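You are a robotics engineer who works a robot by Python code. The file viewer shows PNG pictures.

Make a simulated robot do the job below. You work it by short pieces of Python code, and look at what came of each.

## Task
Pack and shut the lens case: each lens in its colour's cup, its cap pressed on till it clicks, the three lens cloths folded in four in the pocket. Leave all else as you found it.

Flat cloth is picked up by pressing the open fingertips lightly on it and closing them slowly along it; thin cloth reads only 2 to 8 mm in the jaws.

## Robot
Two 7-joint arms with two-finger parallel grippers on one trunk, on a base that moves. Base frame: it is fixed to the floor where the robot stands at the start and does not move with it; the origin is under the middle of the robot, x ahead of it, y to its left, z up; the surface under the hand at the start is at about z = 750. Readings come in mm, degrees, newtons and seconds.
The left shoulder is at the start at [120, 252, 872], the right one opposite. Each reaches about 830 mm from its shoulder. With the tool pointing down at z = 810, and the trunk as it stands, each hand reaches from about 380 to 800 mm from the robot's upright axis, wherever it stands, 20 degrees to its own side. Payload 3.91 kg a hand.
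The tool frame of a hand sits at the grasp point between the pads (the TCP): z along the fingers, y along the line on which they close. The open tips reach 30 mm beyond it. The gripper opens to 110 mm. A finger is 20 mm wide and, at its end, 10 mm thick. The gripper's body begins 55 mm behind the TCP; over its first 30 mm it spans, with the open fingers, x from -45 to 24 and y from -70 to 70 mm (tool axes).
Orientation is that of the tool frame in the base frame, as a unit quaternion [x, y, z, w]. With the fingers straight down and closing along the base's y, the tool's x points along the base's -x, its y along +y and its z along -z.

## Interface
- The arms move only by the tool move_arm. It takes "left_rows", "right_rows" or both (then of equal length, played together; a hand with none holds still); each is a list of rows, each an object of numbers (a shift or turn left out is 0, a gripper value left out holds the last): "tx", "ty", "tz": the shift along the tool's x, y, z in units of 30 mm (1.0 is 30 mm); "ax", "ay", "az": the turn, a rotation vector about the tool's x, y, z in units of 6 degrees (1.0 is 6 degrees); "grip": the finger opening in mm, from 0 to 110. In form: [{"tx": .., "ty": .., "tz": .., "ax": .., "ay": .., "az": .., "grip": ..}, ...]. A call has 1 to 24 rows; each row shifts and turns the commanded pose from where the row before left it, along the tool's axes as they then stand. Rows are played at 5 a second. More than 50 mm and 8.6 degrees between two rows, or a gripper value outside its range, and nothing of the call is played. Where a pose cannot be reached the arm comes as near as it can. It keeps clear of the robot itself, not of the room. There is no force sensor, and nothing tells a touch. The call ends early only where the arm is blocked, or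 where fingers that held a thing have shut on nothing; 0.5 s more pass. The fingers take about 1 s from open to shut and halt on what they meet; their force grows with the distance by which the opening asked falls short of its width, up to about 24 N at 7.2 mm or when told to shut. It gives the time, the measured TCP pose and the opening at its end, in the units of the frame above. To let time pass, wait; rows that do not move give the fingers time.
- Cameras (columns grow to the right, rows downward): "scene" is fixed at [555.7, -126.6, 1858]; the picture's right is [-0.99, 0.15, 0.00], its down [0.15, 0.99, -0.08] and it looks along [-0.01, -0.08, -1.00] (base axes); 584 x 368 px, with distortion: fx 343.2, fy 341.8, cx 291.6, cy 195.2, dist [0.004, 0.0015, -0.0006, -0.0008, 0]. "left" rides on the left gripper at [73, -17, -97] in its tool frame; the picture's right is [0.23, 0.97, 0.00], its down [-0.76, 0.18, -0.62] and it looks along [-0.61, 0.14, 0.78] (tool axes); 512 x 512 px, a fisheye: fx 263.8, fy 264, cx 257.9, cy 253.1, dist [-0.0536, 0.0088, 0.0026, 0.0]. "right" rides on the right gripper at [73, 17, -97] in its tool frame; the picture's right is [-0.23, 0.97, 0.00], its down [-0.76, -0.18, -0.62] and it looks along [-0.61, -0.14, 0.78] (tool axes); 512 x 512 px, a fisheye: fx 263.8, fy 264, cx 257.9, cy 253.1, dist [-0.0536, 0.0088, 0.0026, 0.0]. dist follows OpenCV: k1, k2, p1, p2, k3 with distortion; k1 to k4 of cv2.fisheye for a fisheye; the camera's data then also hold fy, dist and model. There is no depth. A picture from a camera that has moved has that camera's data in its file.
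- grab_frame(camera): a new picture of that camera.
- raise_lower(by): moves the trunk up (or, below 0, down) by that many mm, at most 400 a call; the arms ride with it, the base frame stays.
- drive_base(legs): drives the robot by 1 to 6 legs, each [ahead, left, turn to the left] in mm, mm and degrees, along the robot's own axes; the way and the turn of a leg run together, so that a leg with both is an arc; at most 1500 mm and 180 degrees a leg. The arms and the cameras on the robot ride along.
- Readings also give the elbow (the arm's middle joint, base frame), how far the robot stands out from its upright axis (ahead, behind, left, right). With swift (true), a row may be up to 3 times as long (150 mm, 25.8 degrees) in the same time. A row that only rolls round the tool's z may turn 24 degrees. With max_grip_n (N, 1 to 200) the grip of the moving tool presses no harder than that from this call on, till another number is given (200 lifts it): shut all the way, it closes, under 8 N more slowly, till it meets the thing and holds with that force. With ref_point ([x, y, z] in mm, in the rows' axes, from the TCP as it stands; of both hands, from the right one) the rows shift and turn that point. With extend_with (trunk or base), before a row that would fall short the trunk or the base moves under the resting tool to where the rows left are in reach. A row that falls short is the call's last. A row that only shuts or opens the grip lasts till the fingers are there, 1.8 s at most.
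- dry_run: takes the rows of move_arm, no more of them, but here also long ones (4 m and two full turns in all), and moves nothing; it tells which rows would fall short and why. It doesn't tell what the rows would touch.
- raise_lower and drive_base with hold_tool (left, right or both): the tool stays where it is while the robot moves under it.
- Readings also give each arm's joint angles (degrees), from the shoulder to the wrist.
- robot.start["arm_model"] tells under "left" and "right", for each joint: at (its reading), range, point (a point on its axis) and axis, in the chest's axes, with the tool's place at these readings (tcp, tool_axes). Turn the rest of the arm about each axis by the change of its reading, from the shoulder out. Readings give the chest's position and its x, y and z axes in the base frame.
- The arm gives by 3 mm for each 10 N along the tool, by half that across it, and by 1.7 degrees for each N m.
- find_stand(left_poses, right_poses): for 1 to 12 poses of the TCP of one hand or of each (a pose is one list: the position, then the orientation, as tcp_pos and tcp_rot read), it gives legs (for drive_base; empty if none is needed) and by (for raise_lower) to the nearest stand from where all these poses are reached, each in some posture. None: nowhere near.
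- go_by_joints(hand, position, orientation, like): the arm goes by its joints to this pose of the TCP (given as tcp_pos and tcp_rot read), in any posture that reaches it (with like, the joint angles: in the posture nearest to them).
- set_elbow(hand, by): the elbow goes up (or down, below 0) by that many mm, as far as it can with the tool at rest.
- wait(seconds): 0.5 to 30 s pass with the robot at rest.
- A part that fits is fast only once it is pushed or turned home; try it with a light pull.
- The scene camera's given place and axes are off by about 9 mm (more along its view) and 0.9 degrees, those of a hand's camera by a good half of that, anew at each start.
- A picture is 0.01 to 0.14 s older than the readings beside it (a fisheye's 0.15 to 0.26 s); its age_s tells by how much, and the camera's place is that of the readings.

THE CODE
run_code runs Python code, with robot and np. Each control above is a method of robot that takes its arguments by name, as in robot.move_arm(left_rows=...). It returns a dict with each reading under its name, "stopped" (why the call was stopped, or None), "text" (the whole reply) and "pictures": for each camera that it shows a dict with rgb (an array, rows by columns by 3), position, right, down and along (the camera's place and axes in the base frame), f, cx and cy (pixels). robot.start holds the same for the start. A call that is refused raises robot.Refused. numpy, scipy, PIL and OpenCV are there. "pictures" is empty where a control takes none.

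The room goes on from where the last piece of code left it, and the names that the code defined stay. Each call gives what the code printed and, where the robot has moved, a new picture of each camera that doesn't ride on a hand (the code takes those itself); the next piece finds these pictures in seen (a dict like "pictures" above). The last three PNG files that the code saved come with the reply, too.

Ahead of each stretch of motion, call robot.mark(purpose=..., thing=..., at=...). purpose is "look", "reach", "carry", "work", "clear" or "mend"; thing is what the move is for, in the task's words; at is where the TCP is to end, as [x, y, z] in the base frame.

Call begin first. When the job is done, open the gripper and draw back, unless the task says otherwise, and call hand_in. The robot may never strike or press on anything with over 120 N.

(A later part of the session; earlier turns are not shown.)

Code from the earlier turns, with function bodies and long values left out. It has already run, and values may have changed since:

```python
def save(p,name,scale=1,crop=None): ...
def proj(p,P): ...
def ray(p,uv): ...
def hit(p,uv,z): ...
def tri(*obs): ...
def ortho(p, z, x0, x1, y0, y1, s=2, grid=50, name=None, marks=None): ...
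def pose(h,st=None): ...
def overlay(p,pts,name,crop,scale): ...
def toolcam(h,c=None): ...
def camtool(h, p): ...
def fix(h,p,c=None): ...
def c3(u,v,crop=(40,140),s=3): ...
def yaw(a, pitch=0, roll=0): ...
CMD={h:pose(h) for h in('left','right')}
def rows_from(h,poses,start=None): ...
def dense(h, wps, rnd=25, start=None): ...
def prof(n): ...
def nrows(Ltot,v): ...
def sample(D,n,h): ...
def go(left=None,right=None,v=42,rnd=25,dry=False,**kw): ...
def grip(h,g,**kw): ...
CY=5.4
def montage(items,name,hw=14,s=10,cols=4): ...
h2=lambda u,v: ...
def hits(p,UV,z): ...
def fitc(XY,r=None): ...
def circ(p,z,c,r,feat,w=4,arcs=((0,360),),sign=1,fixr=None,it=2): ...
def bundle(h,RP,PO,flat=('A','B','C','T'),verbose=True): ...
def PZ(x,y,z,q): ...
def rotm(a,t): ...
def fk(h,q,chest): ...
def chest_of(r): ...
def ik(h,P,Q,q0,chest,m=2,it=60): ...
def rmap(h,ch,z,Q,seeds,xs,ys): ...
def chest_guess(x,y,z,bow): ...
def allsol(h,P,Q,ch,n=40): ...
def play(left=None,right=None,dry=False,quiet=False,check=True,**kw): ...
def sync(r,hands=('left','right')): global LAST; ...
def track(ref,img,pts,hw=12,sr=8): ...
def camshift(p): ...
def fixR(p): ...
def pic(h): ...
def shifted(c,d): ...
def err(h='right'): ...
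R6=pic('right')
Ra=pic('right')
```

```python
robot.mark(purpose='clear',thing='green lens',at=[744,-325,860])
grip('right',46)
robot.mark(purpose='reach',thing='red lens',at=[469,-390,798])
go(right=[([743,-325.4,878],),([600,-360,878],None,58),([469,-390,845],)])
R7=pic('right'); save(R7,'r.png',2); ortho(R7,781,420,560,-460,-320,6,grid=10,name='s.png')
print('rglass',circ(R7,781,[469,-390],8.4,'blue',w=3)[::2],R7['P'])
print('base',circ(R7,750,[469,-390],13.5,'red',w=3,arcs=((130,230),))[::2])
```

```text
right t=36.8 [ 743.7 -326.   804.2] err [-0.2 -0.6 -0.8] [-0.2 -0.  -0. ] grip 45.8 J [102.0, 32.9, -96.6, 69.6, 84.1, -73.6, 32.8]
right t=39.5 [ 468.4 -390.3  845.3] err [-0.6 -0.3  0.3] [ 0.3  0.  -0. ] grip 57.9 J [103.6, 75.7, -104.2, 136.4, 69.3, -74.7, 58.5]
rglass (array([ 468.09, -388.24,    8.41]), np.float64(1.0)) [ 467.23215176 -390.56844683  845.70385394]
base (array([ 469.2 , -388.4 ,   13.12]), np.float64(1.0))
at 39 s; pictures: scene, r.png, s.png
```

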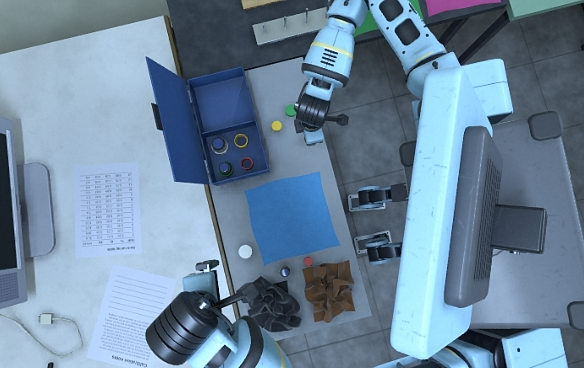

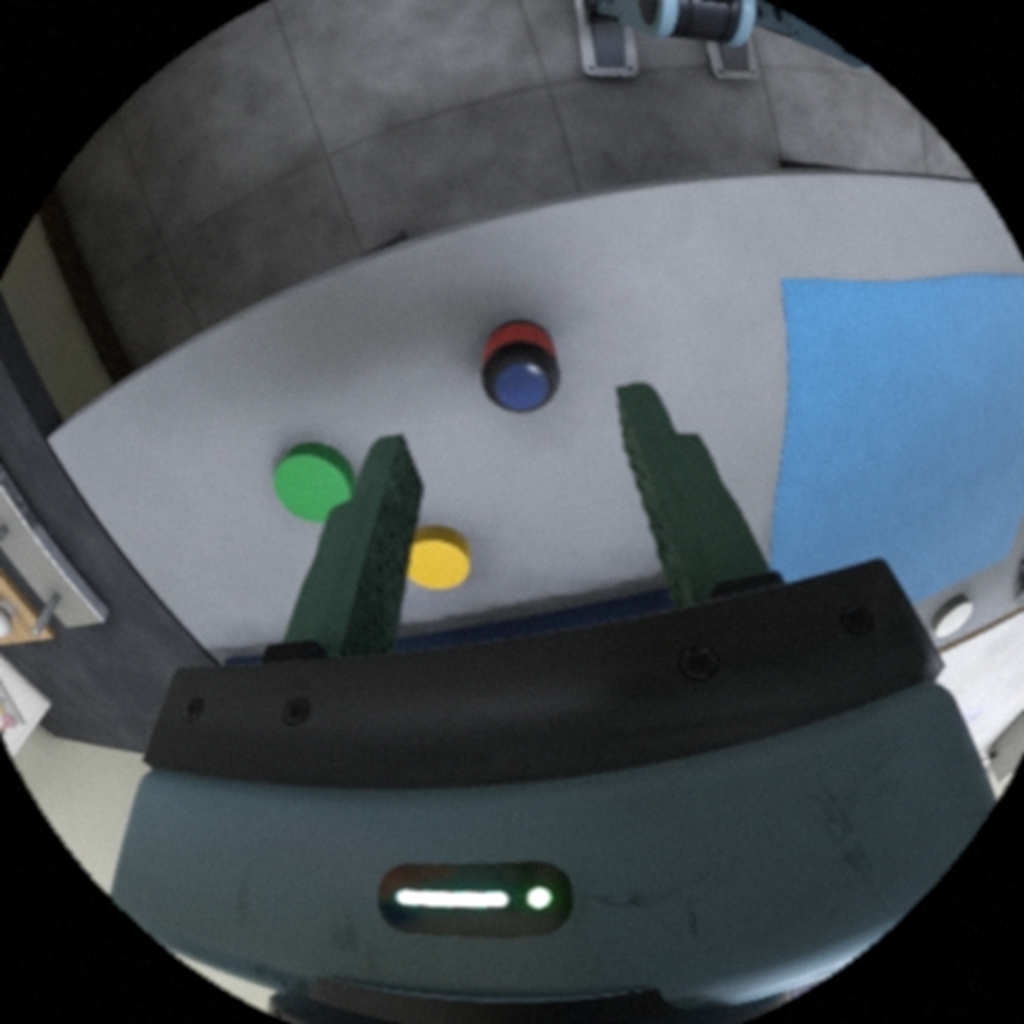

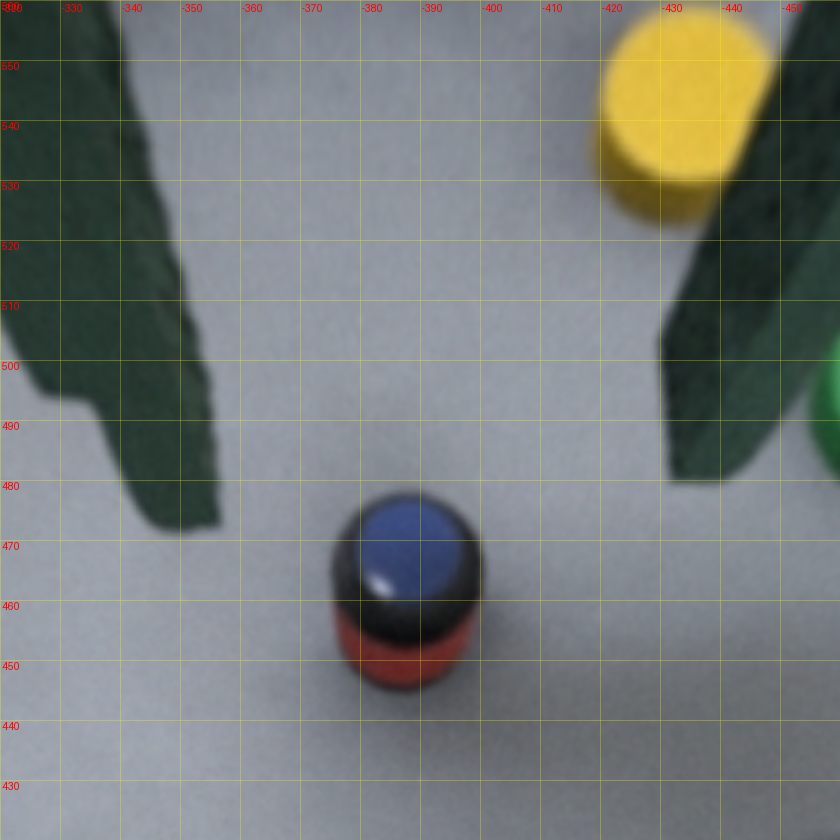

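```python
robot.mark(purpose='reach',thing='red lens',at=[469,-388.2,796.5])
go(right=[([469,-388.2,835],),([469,-388.2,796.5],)],v=13,rnd=6)
assert np.linalg.norm(err())<2.5
r=grip('right',0)
Rb=pic('right'); print(circ(Rb,781,[469,-388],8.4,'blue',w=3)[::2],Rb['P']); save(Rb,'l.png',3,(100,100,412,350))
assert r['right_grip_width']>22
robot.mark(purpose='carry',thing='red lens',at=[677,-336,802])
go(right=[([476,-386,888],),([655,-342,892],),([676,-335,845],)])
R6=pic('right'); save(R6,'r.png',2); ortho(R6,769,630,750,-400,-280,7,grid=10,name='s.png')
```

```text
right t=40.9 [ 469.1 -388.2  796.3] err [ 0.1  0.  -0.2] [-0.1  0.1 -0. ] grip 57.9 J [97.3, 71.9, -106.6, 131.7, 62.3, -69.8, 60.3]
right t=41.7 [ 469.1 -388.1  796.4] err [ 0.1  0.1 -0.1] [-0.1  0.1 -0. ] grip 25.7 J [97.3, 71.9, -106.6, 131.7, 62.3, -69.8, 60.3]
(array([ 468.29, -388.85,    8.34]), np.float64(1.0)) [ 467.94328362 -388.37771058  796.93261816]
right t=44.1 [ 676.7 -335.1  844.6] err [ 0.7 -0.1 -0.4] [ 0.  0. -0.] grip 25.7 J [106.3, 44.9, -97.8, 93.0, 82.8, -76.4, 43.9]
at 44 s; pictures: scene, l.png, r.png, s.png
```

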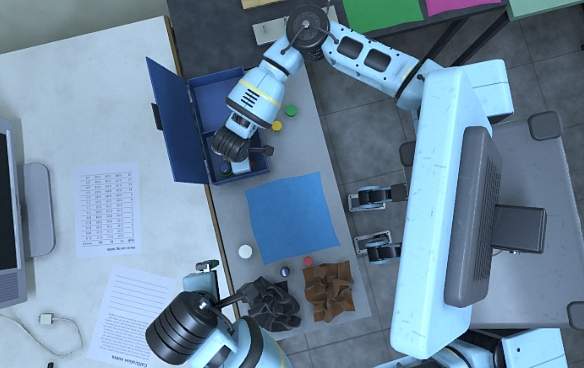

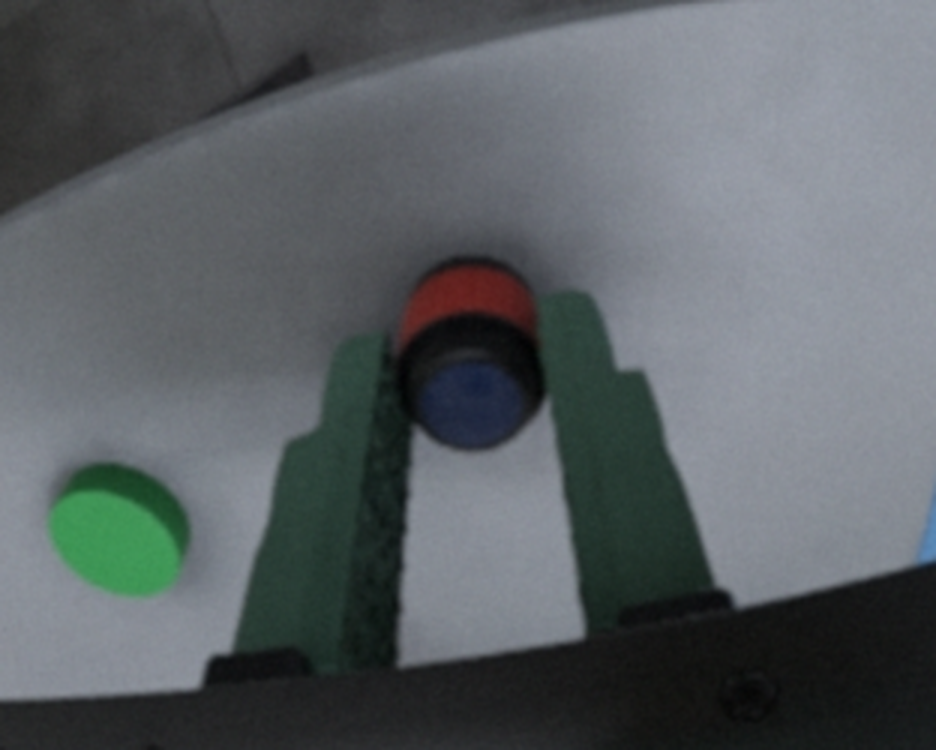

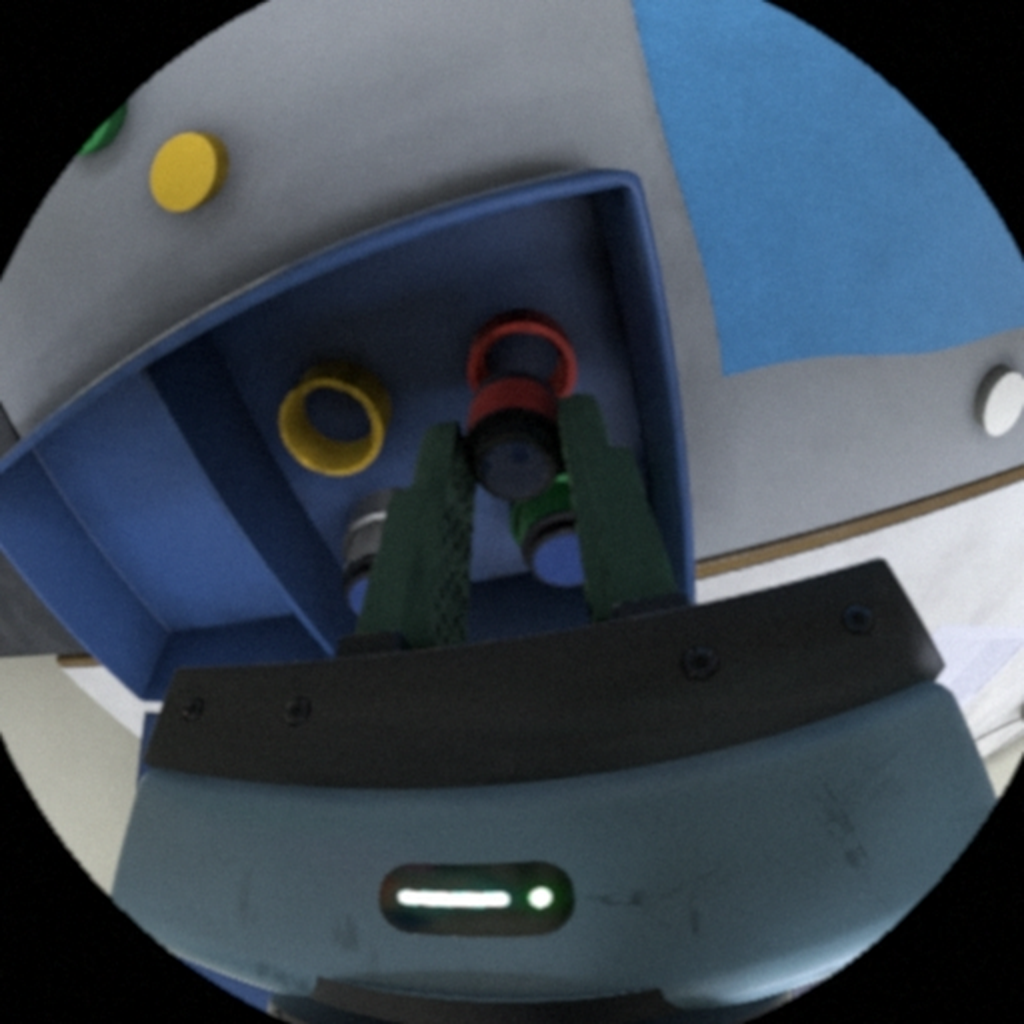

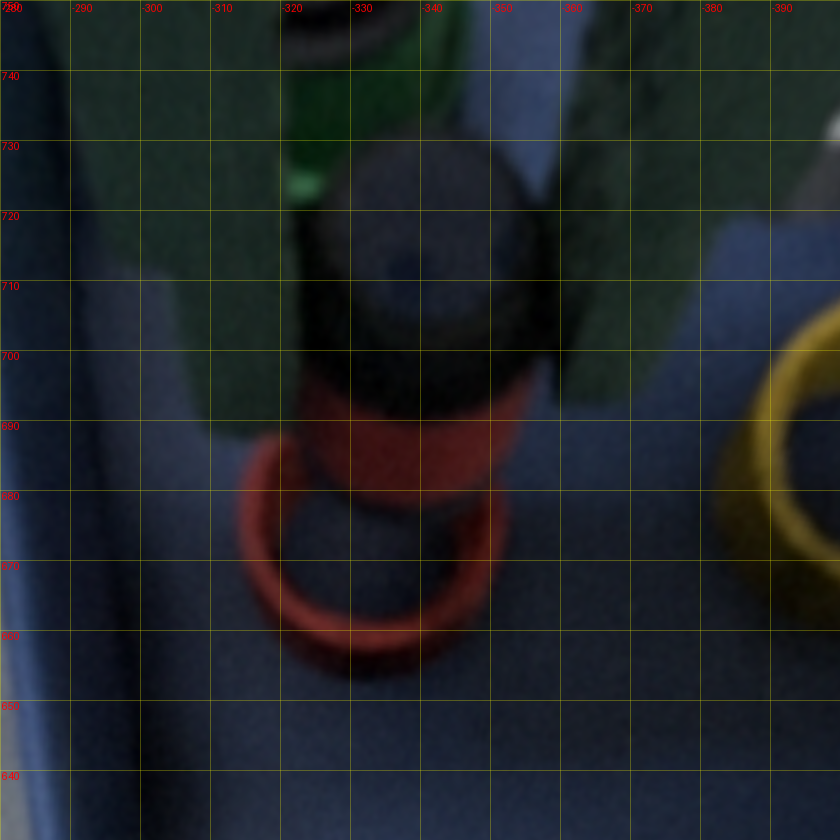

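```python
cup=circ(R6,769,[676.5,-333],19.3,'red',w=2,arcs=((60,280),))[0]; print(cup)
lb=circ(R6,R6['P'][2]-46,R6['P']+[1,0,0],13.2,'red',w=2,arcs=((135,225),),fixr=13.15)[0]; print(lb,R6['P'])
lens=R6['P'][:2]+[0.6,-0.5]
d=cup[:2]-(lens+lb[:2])/2; print(d)
assert np.abs(d).max()<4
T=CMD['right'][0].copy(); T[:2]+=d
go(right=[([T[0],T[1],836],),([T[0],T[1],800.5],)],v=8,rnd=3)
Ra=pic('right'); save(Ra,'r.png',3,(100,100,412,350))
```

```text
[ 676.35 -333.17   19.18]
[ 677.32 -335.82   13.15] [ 675.47556579 -335.48501248  845.19003801]
[-0.3477829   2.73250624]
right t=46.0 [ 675.7 -332.6  802.6] err [ 0.  -0.3  2.1] [ 0.1 -0.1 -0. ] grip 25.7 J [102.6, 43.0, -99.9, 89.7, 80.5, -71.6, 43.7]
at 46 s; pictures: scene, r.png
```

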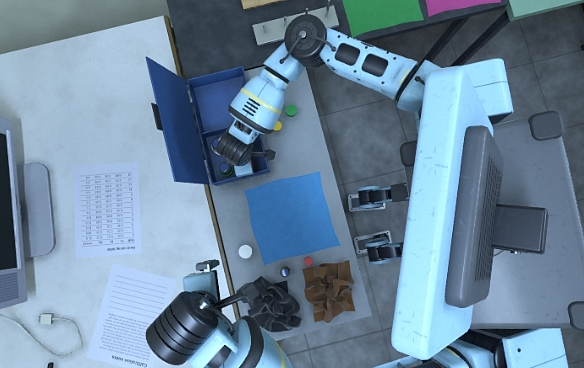

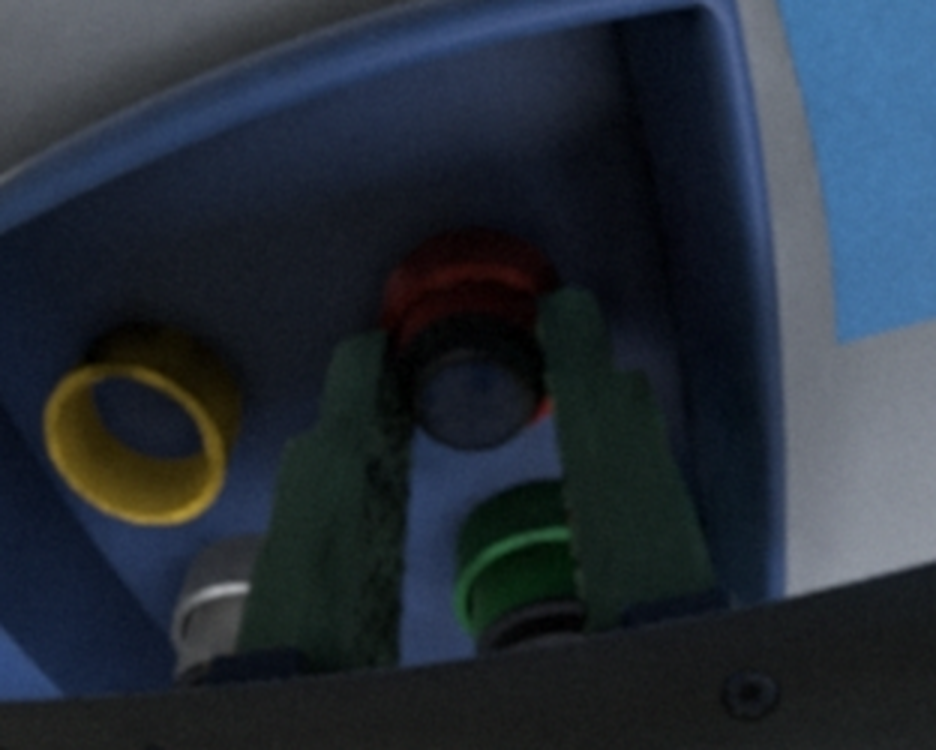

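```python
robot.mark(purpose='clear',thing='red lens',at=[676,-333,870])
grip('right',38)
robot.mark(purpose='reach',thing='yellow lens',at=[604,17,798])
go(right=[([675,-332,880],),([650,-220,880],None,58),([604,17,848],)],left=[([690,150,1130],yaw(CY)),([560,330,1000],yaw(CY),60)])
R7=pic('right'); save(R7,'r.png',2); ortho(R7,784,540,680,-60,90,6,grid=10,name='s.png')
```

```text
right t=46.5 [ 676.  -333.5  802.6] err [ 0.3 -1.2  2.1] [ 0.  -0.3 -0. ] grip 37.2 J [102.6, 43.1, -99.9, 89.9, 80.4, -71.5, 43.7]
left t=49.5 [ 559.6  330.  1001.2] err [-0.4  0.   1.2] [ 0.1 -0.1 -0. ] grip 59.6 J [128.6, 78.5, -98.5, 117.1, -85.6, 93.1, -136.1]
right t=49.5 [603.3  17.2 848.2] err [-0.7  0.2  0.2] [ 0.  0. -0.] grip 57.6 J [104.5, -3.4, -97.4, 77.1, 81.1, -81.2, 76.5]
at 50 s; pictures: scene, r.png, s.png
```

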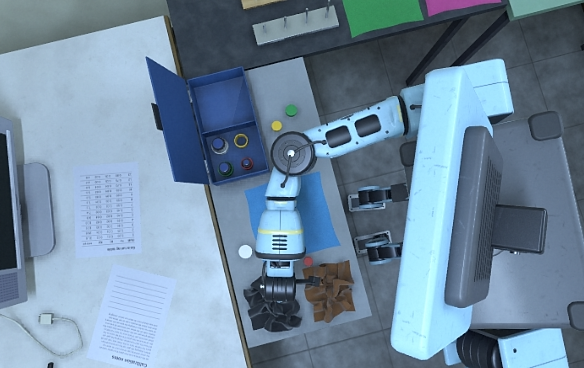

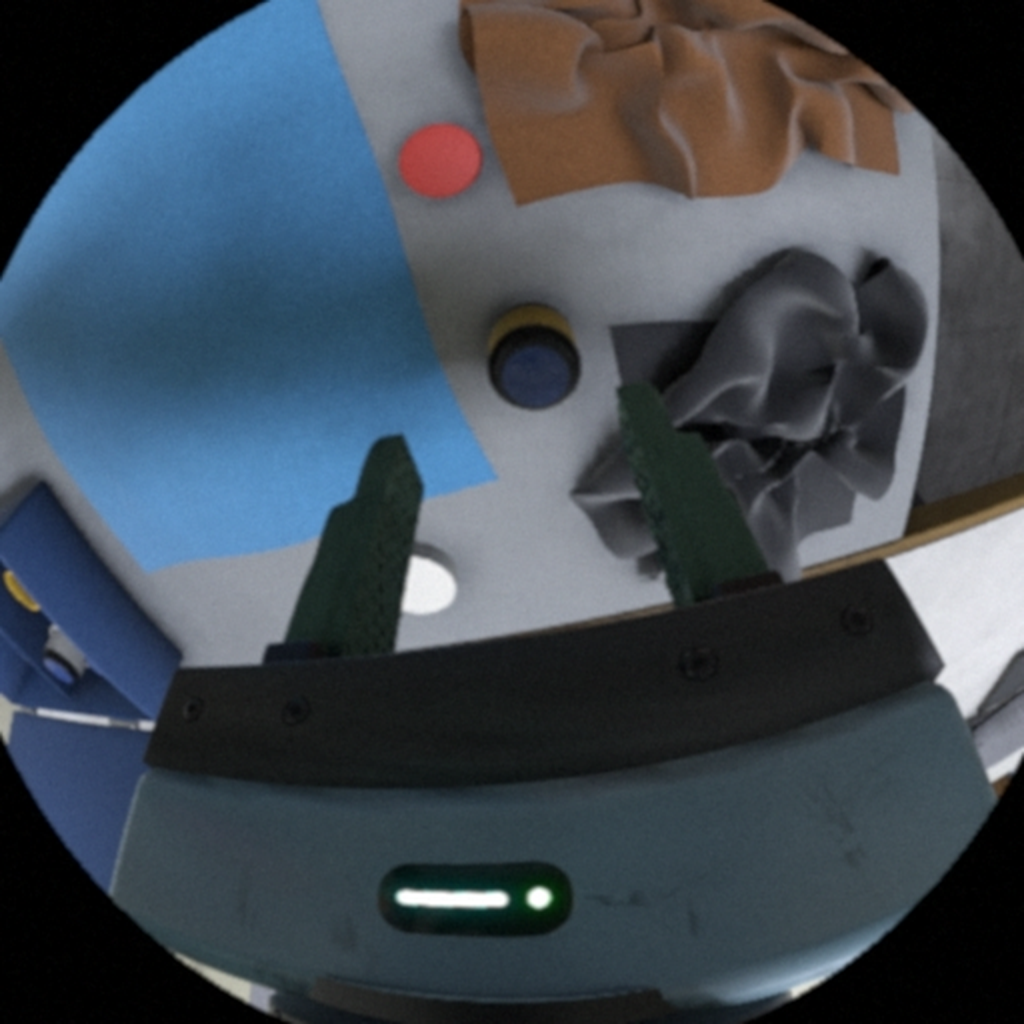

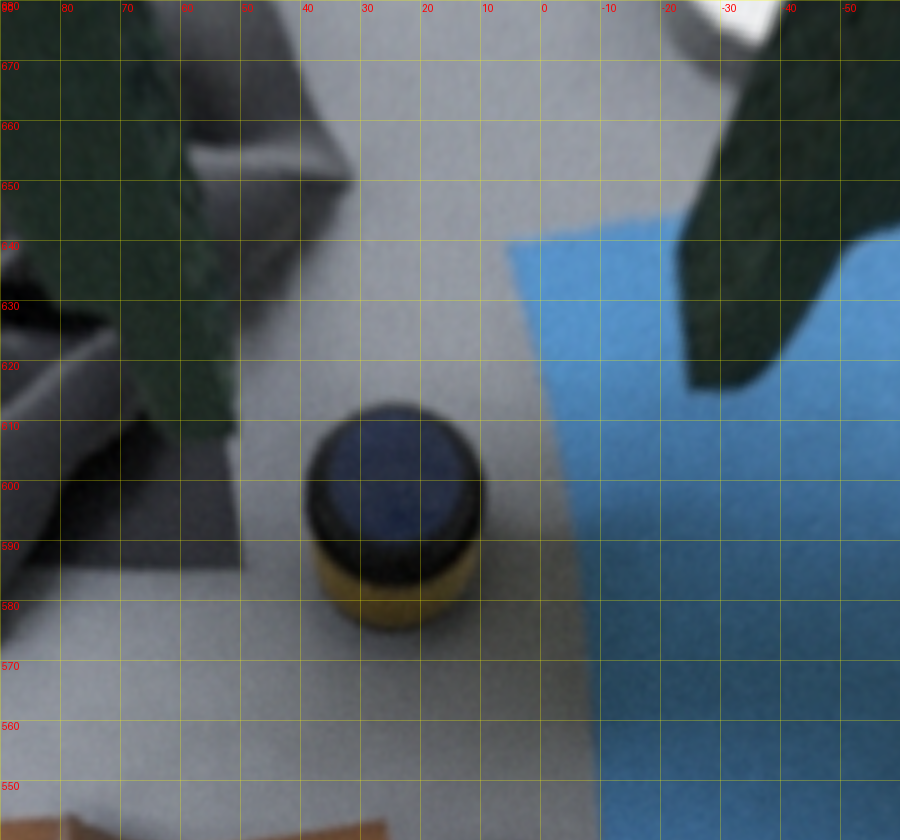

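```python
g=circ(R7,784,[600.3,24.3],11,'blue',w=3); b=circ(R7,750,hit(R7,proj(R7,[588,24.5,784]),750),16,'yellow',w=3,arcs=((130,230),)); print(g[::2],b[::2])
robot.mark(purpose='reach',thing='yellow lens',at=[601,24.4,799.5])
go(right=[([601,24.4,840],),([601,24.4,799.5],)],v=11,rnd=4)
assert np.linalg.norm(err())<2.5
r=grip('right',0)
Rb=pic('right'); print(circ(Rb,784,[601,24],11,'blue',w=3)[::2],Rb['P']); save(Rb,'l.png',3,(100,100,412,350))
assert r['right_grip_width']>26
robot.mark(purpose='carry',thing='yellow lens',at=[686,-410,805])
go(right=[([603,15,870],),([655,-230,895],),([684,-390,893],),([686,-410,850],)])
R6=pic('right'); save(R6,'r.png',2); ortho(R6,771,630,750,-470,-350,7,grid=10,name='s.png')
```

```text
(array([600.28,  23.98,  10.92]), np.float64(0.94)) (array([601.4 ,  24.07,  15.87]), np.float64(1.0))
right t=51.4 [601.3  24.3 799.7] err [ 0.3 -0.1  0.2] [ 0.1  0.  -0. ] grip 57.6 J [100.3, -5.8, -101.0, 72.0, 78.7, -76.6, 75.1]
right t=52.3 [601.2  24.3 799.8] err [ 0.2 -0.1  0.3] [ 0.1  0.  -0. ] grip 30.8 J [100.3, -5.8, -100.9, 72.0, 78.7, -76.7, 75.1]
(array([600.9 ,  23.61,  10.81]), np.float64(0.97)) [599.95125701  24.0690657  800.44502527]
right t=55.8 [ 686.1 -410.1  849.9] err [ 0.1 -0.1 -0.1] [-0.2 -0.1 -0. ] grip 30.8 J [105.5, 51.7, -96.0, 88.8, 84.1, -76.6, 32.7]
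at 56 s; pictures: scene, l.png, r.png, s.png
```

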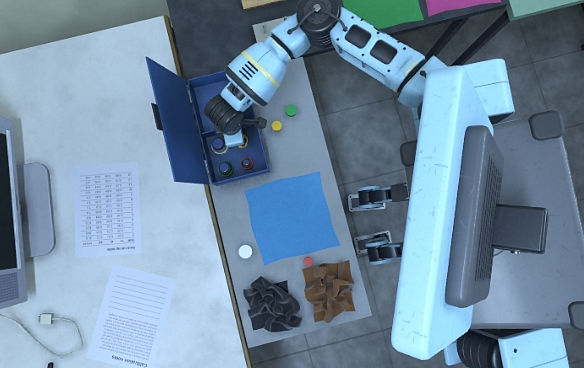

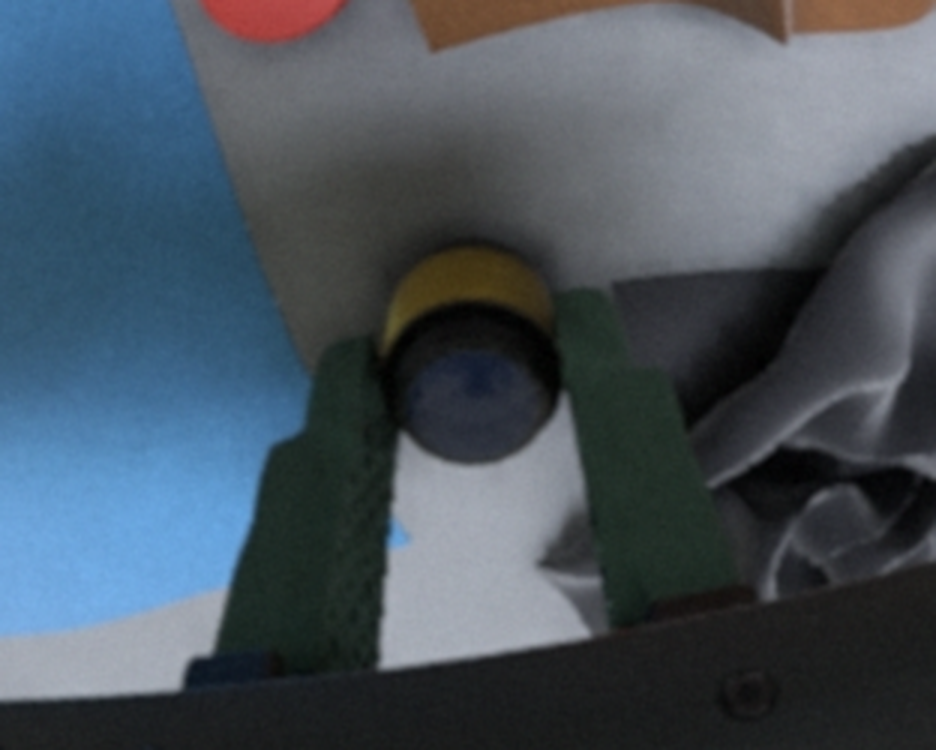

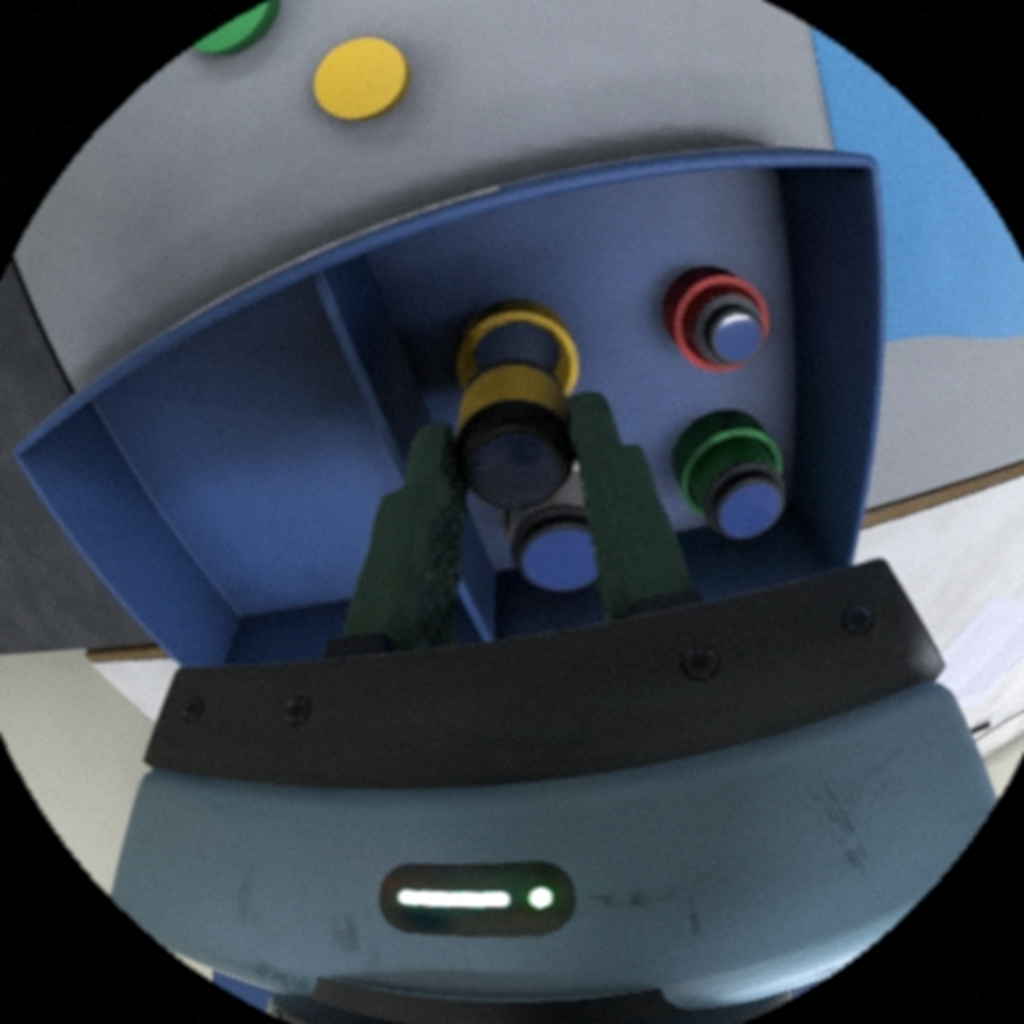

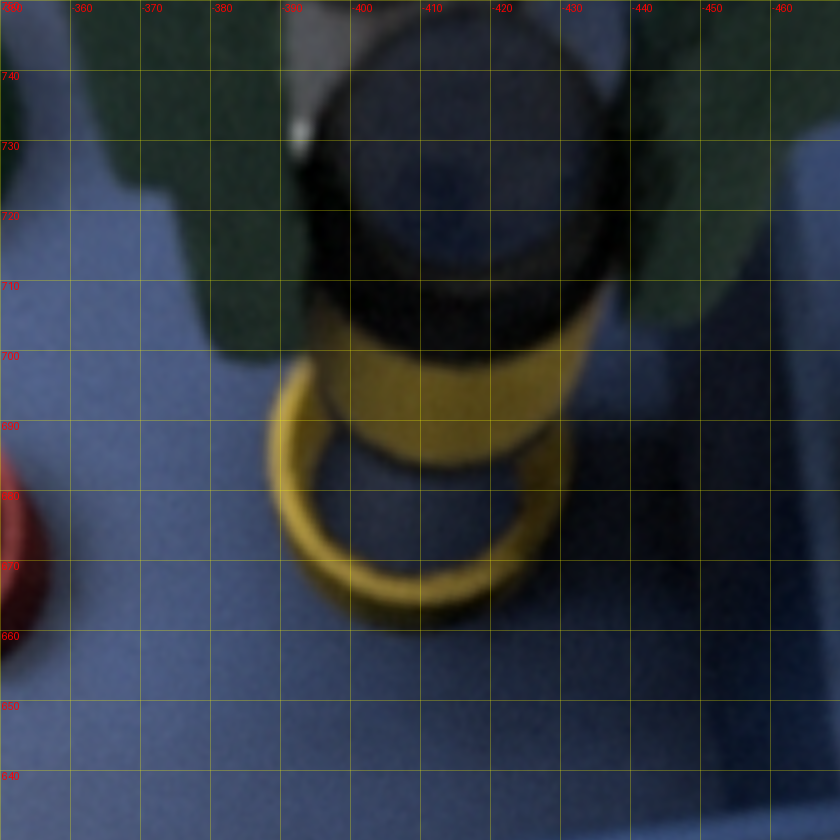

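```python
cup=circ(R6,771,[685.3,-409.7],21.7,'yellow',w=2,arcs=((60,280),))[0]; print(cup)
lb=circ(R6,R6['P'][2]-49.5,R6['P']+[1,0,0],15.8,'yellow',w=2,arcs=((135,225),),fixr=15.8)[0]; print(lb,R6['P'])
lens=R6['P'][:2]+[0.9,-0.5]
d=cup[:2]-(lens+lb[:2])/2; print(d)
assert np.abs(d).max()<4
T=CMD['right'][0].copy(); T[:2]+=d
go(right=[([T[0],T[1],840],),([T[0],T[1],804],)],v=8,rnd=3)
Ra=pic('right'); save(Ra,'r.png',3,(100,100,412,350))
```

```text
[ 685.19 -409.97   21.58]
[ 686.82 -411.37   15.8 ] [ 684.87731574 -410.60725546  850.49184707]
[-1.10865787  1.26862773]
right t=57.7 [ 685.  -408.7  804.4] err [0.1 0.  0.4] [-0.1 -0.   0.1] grip 30.8 J [102.4, 49.7, -98.9, 85.7, 82.7, -71.1, 32.4]
at 58 s; pictures: scene, r.png
```

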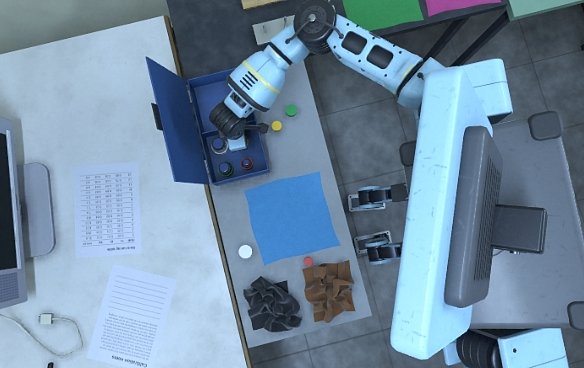

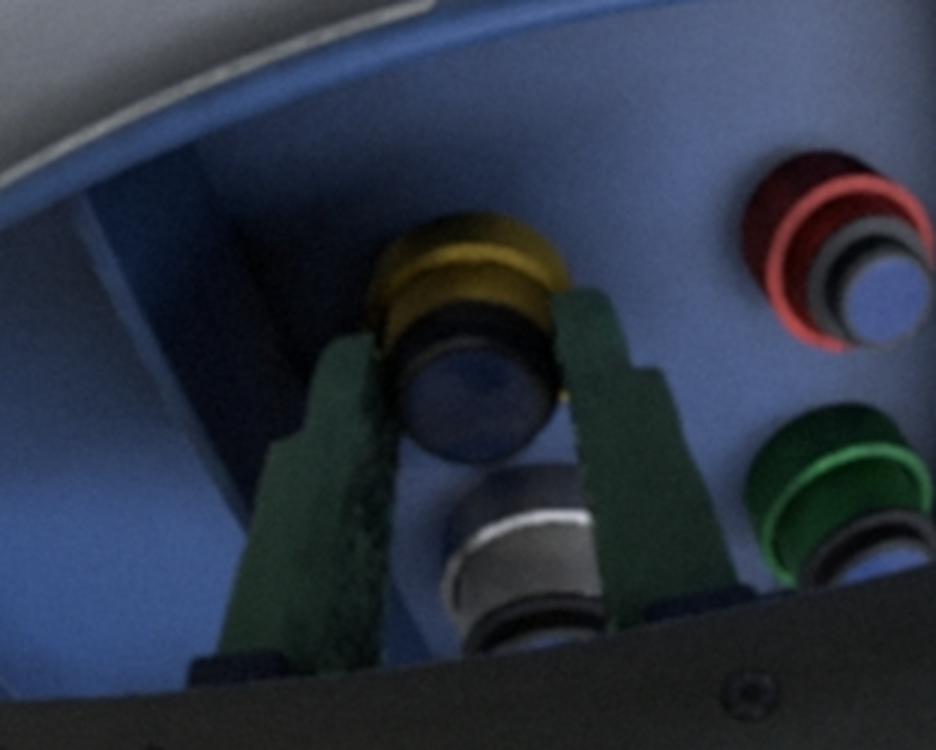

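```python
YL=CMD['right'][0].copy()
robot.mark(purpose='clear',thing='yellow lens',at=[685,-409,870])
grip('right',42)
robot.mark(purpose='reach',thing='yellow cap',at=[567,-444,781])
go(right=[([684,-409,880],),([585,-440,878],None,56),([567,-444,822],)],v=36)
R7=pic('right'); save(R7,'r.png',2); ortho(R7,759,480,620,-530,-390,6,grid=10,name='s.png')
print('ycap',circ(R7,759,[566,-444],16.5,'yellow',w=3)[::2],R7['P'])
print('gcap',circ(R7,759,[512,-490],19,'green',w=3)[::2])
```

```text
right t=58.2 [ 684.9 -408.6  804.3] err [0.  0.1 0.3] [-0.1 -0.   0.1] grip 41.8 J [102.4, 49.7, -98.9, 85.7, 82.7, -71.1, 32.4]
right t=60.4 [ 566.3 -444.2  822. ] err [-0.7 -0.2  0. ] [ 0.1 -0.1  0.1] grip 55.7 J [102.1, 70.2, -100.1, 113.2, 76.5, -71.2, 40.2]
ycap (array([ 562.15, -444.58,   16.07]), np.float64(0.88)) [ 565.04878211 -444.4216689   822.59587007]
gcap (array([ 510.77, -489.3 ,   18.52]), np.float64(0.88))
at 60 s; pictures: scene, r.png, s.png
```

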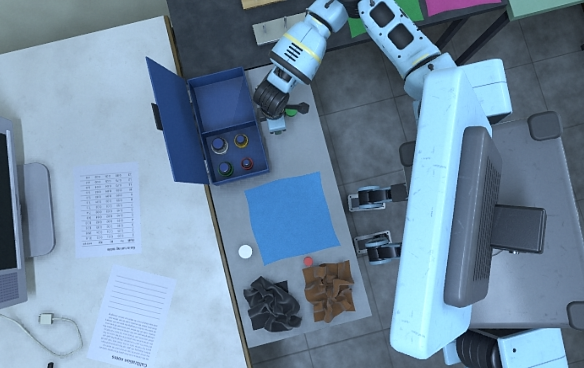

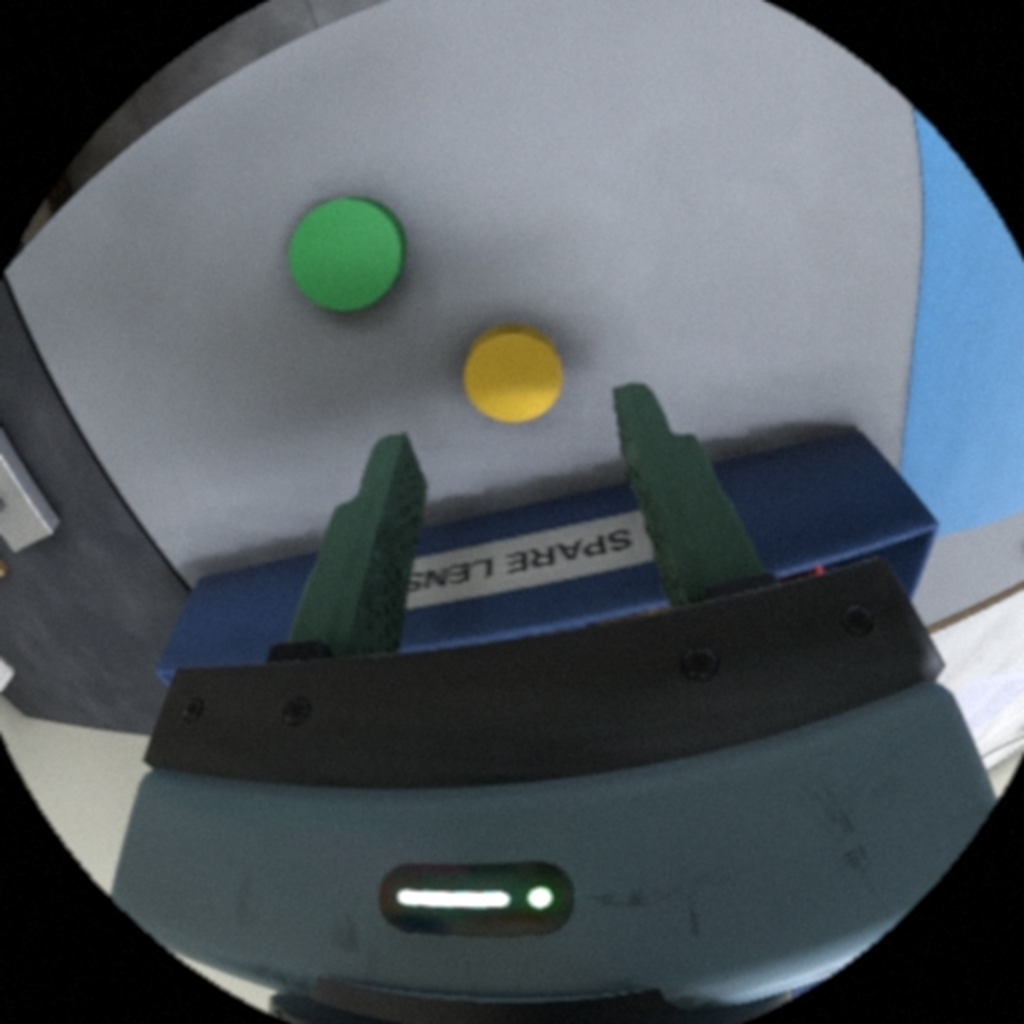

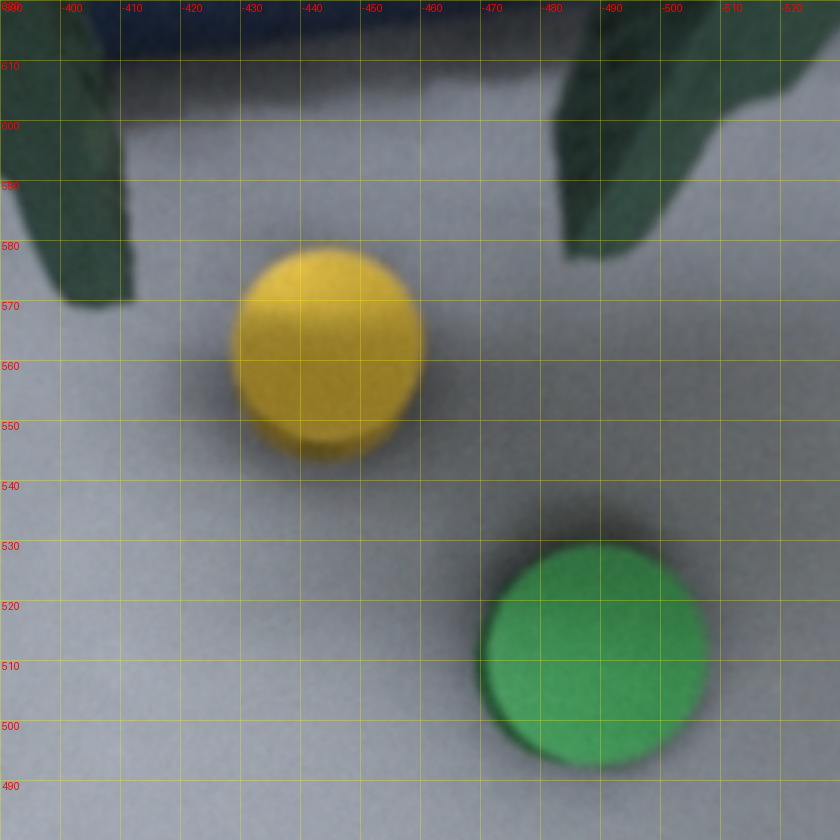

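```python
go(right=[([563.6,-444.5,812],),([563.6,-444.5,779.5],)],v=11,rnd=4)
assert np.linalg.norm(err())<2.5
Ra=pic('right')
r=grip('right',0)
Rb=pic('right')
for z in (755,757,759): print(z,circ(Ra,z,[563,-444.5],16.3,'yellow',w=3)[::2],circ(Rb,z,[563,-444.5],16.3,'yellow',w=3,arcs=((-50,50),(130,230)))[::2])
print(Rb['P']); save(Ra,'r.png',4,(150,130,362,300)); save(Rb,'l.png',4,(150,130,362,300))
```

```text
right t=61.8 [ 563.8 -444.4  779. ] err [ 0.2  0.1 -0.5] [ 0.1 -0.1  0.1] grip 55.7 J [99.0, 67.8, -103.9, 109.7, 73.4, -65.2, 40.8]
right t=62.5 [ 563.7 -444.5  779.2] err [ 0.1  0.  -0.3] [ 0.1 -0.2  0.1] grip 31.9 J [99.0, 67.8, -103.8, 109.7, 73.4, -65.2, 40.8]
755 (array([ 564.38, -443.57,   18.26]), np.float64(0.44)) (array([ 564.2 , -444.7 ,   18.97]), np.float64(0.85))
757 (array([ 564.85, -444.13,   16.44]), np.float64(0.96)) (array([ 562.97, -444.55,   18.69]), np.float64(0.8))
759 (array([ 563.53, -443.99,   16.17]), np.float64(0.97)) (array([ 561.69, -444.47,   18.38]), np.float64(0.78))
[ 562.59700471 -444.83368543  779.81393563]
at 63 s; pictures: scene, r.png, l.png
```

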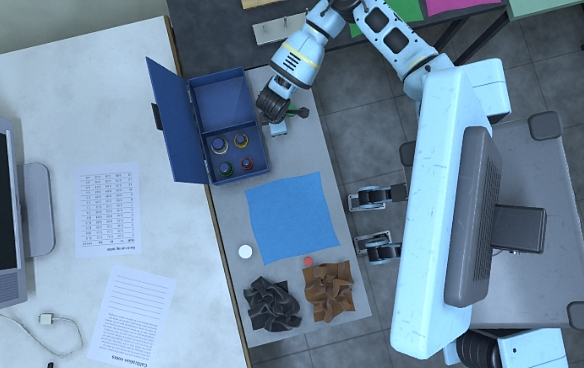

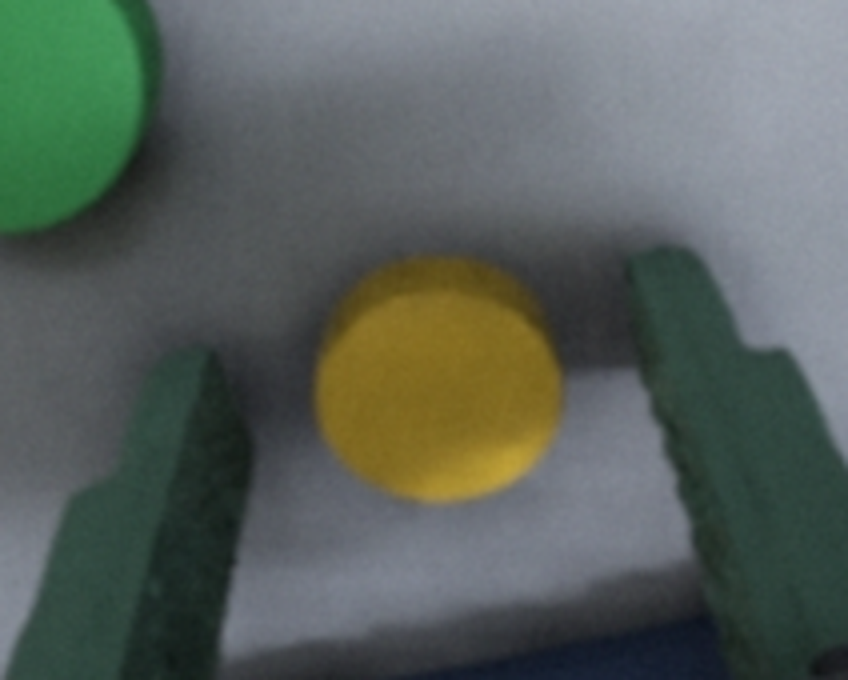

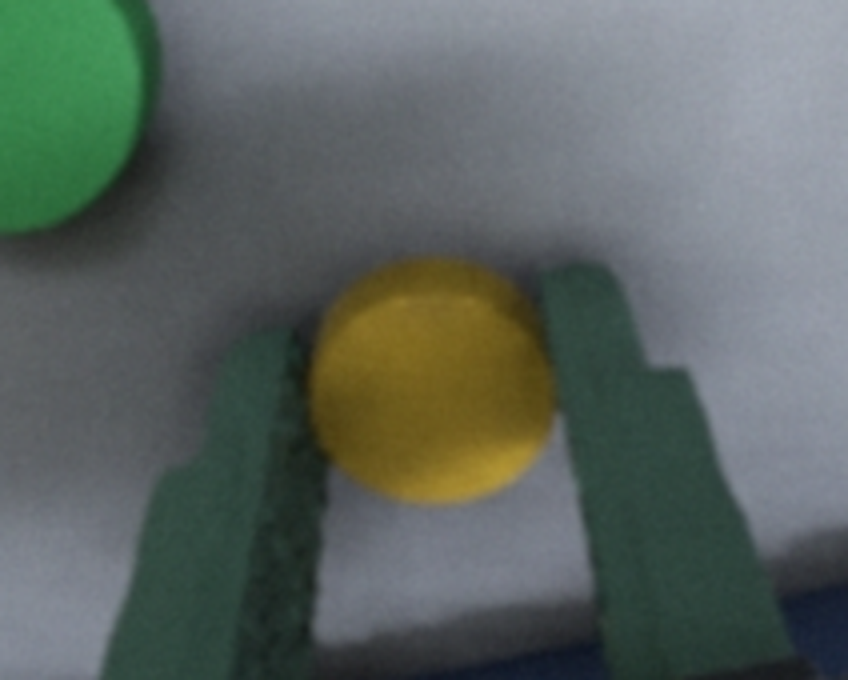

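```python
robot.mark(purpose='carry',thing='yellow cap',at=[684,-409,813])
go(right=[([568,-443,865],),([660,-415,872],),([684.3,-409,842],)],v=36,rnd=18)
R6=pic('right'); save(R6,'r.png',4,(150,110,362,300)); ortho(R6,789,640,730,-455,-365,9,grid=10,name='s.png')
print(R6['P'])
```

```text
right t=64.6 [ 684.  -409.1  842.4] err [-0.3 -0.1  0.4] [-0.2 -0.2  0.1] grip 31.9 J [105.0, 51.7, -96.4, 89.1, 83.6, -75.6, 33.1]
[ 682.68012999 -409.3663111   843.04381665]
at 65 s; pictures: scene, r.png, s.png
```

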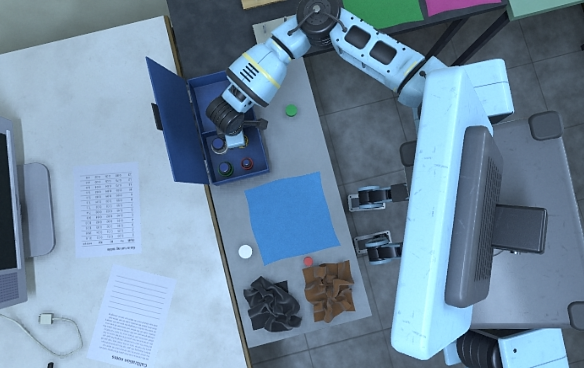

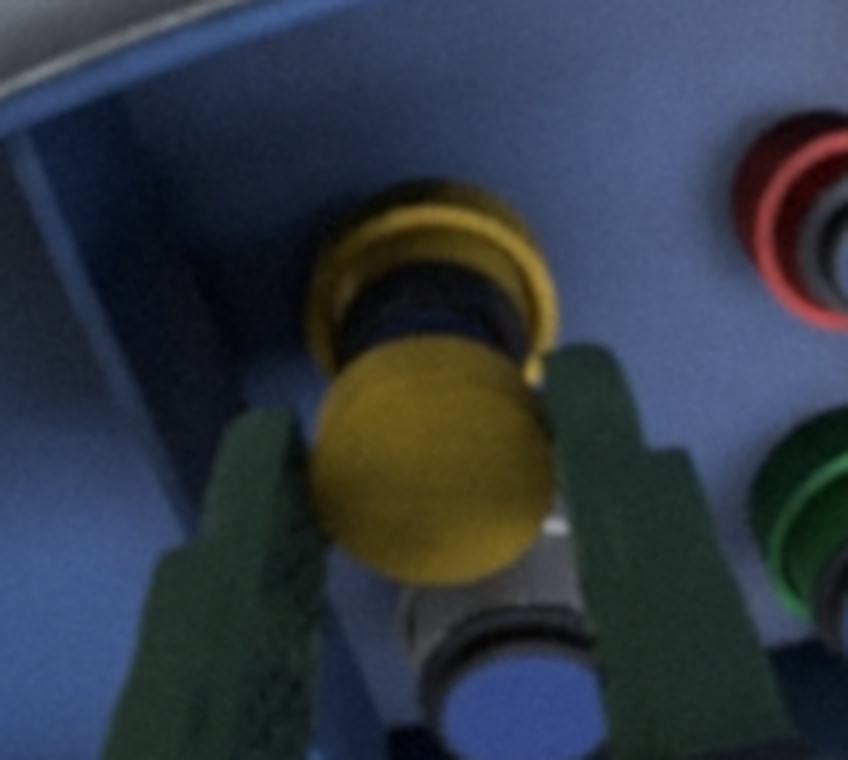

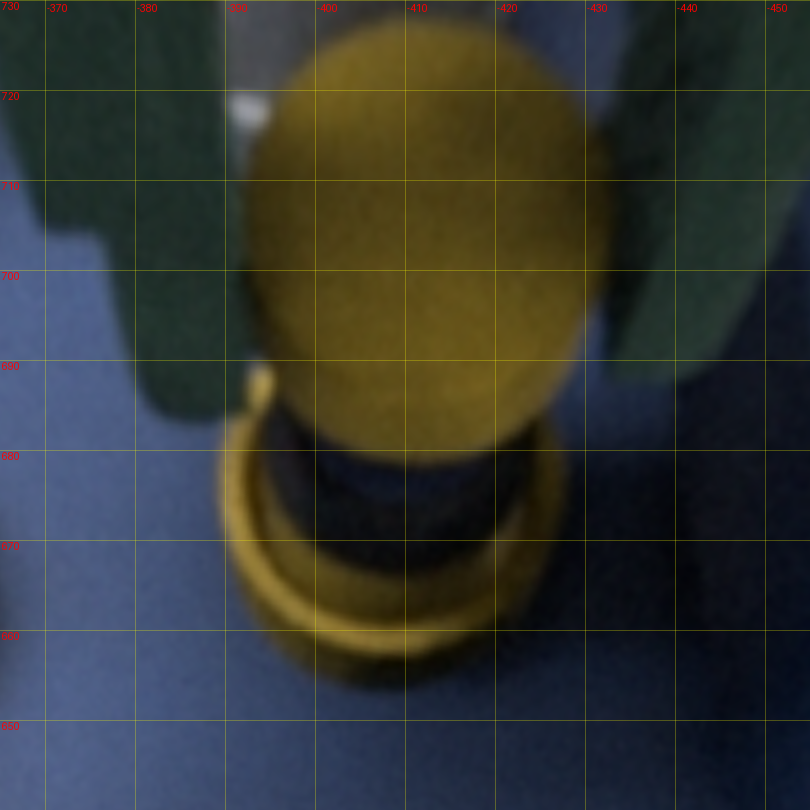

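```python
robot.mark(purpose='work',thing='yellow cap',at=[685,-409,812])
q=yaw(CY)
play(right=[([684.9,-409.2,z],q,None) for z in (837,830,824,820,817,814,812)])
Ra=pic('right'); save(Ra,'r.png',4,(150,110,362,300))
```

```text
right t=66.5 [ 685.4 -408.4  816.9] err [0.5 0.8 4.9] [ 0.  -0.3 -0. ] grip 31.9 J [103.6, 50.3, -98.6, 86.6, 83.3, -72.0, 32.6]
at 66 s; pictures: scene, r.png
```

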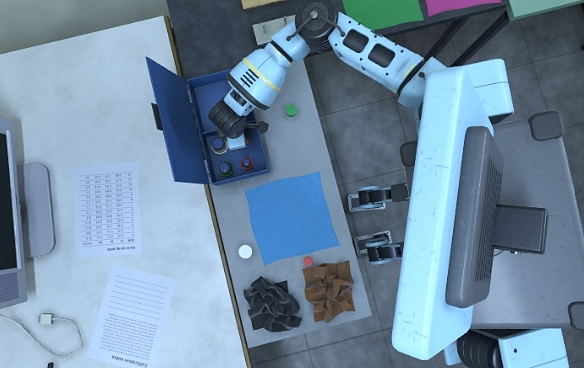

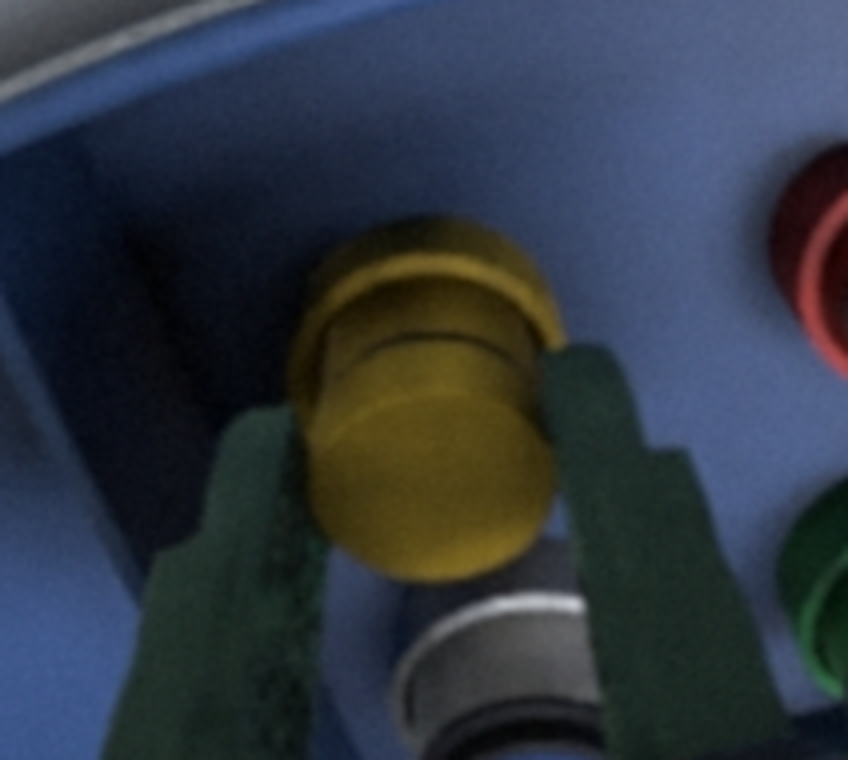

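```python
play(right=[([684.9,-409.2,z],q,None) for z in (810,808,807)])
Ra=pic('right'); save(Ra,'r.png',4,(150,110,362,300))
```

```text
right t=67.3 [ 684.2 -408.7  814.5] err [-0.7  0.5  7.5] [ 0.  -0.1 -0.1] grip 31.9 J [103.3, 50.2, -98.6, 86.3, 83.3, -71.9, 32.4]
at 67 s; pictures: scene, r.png
```

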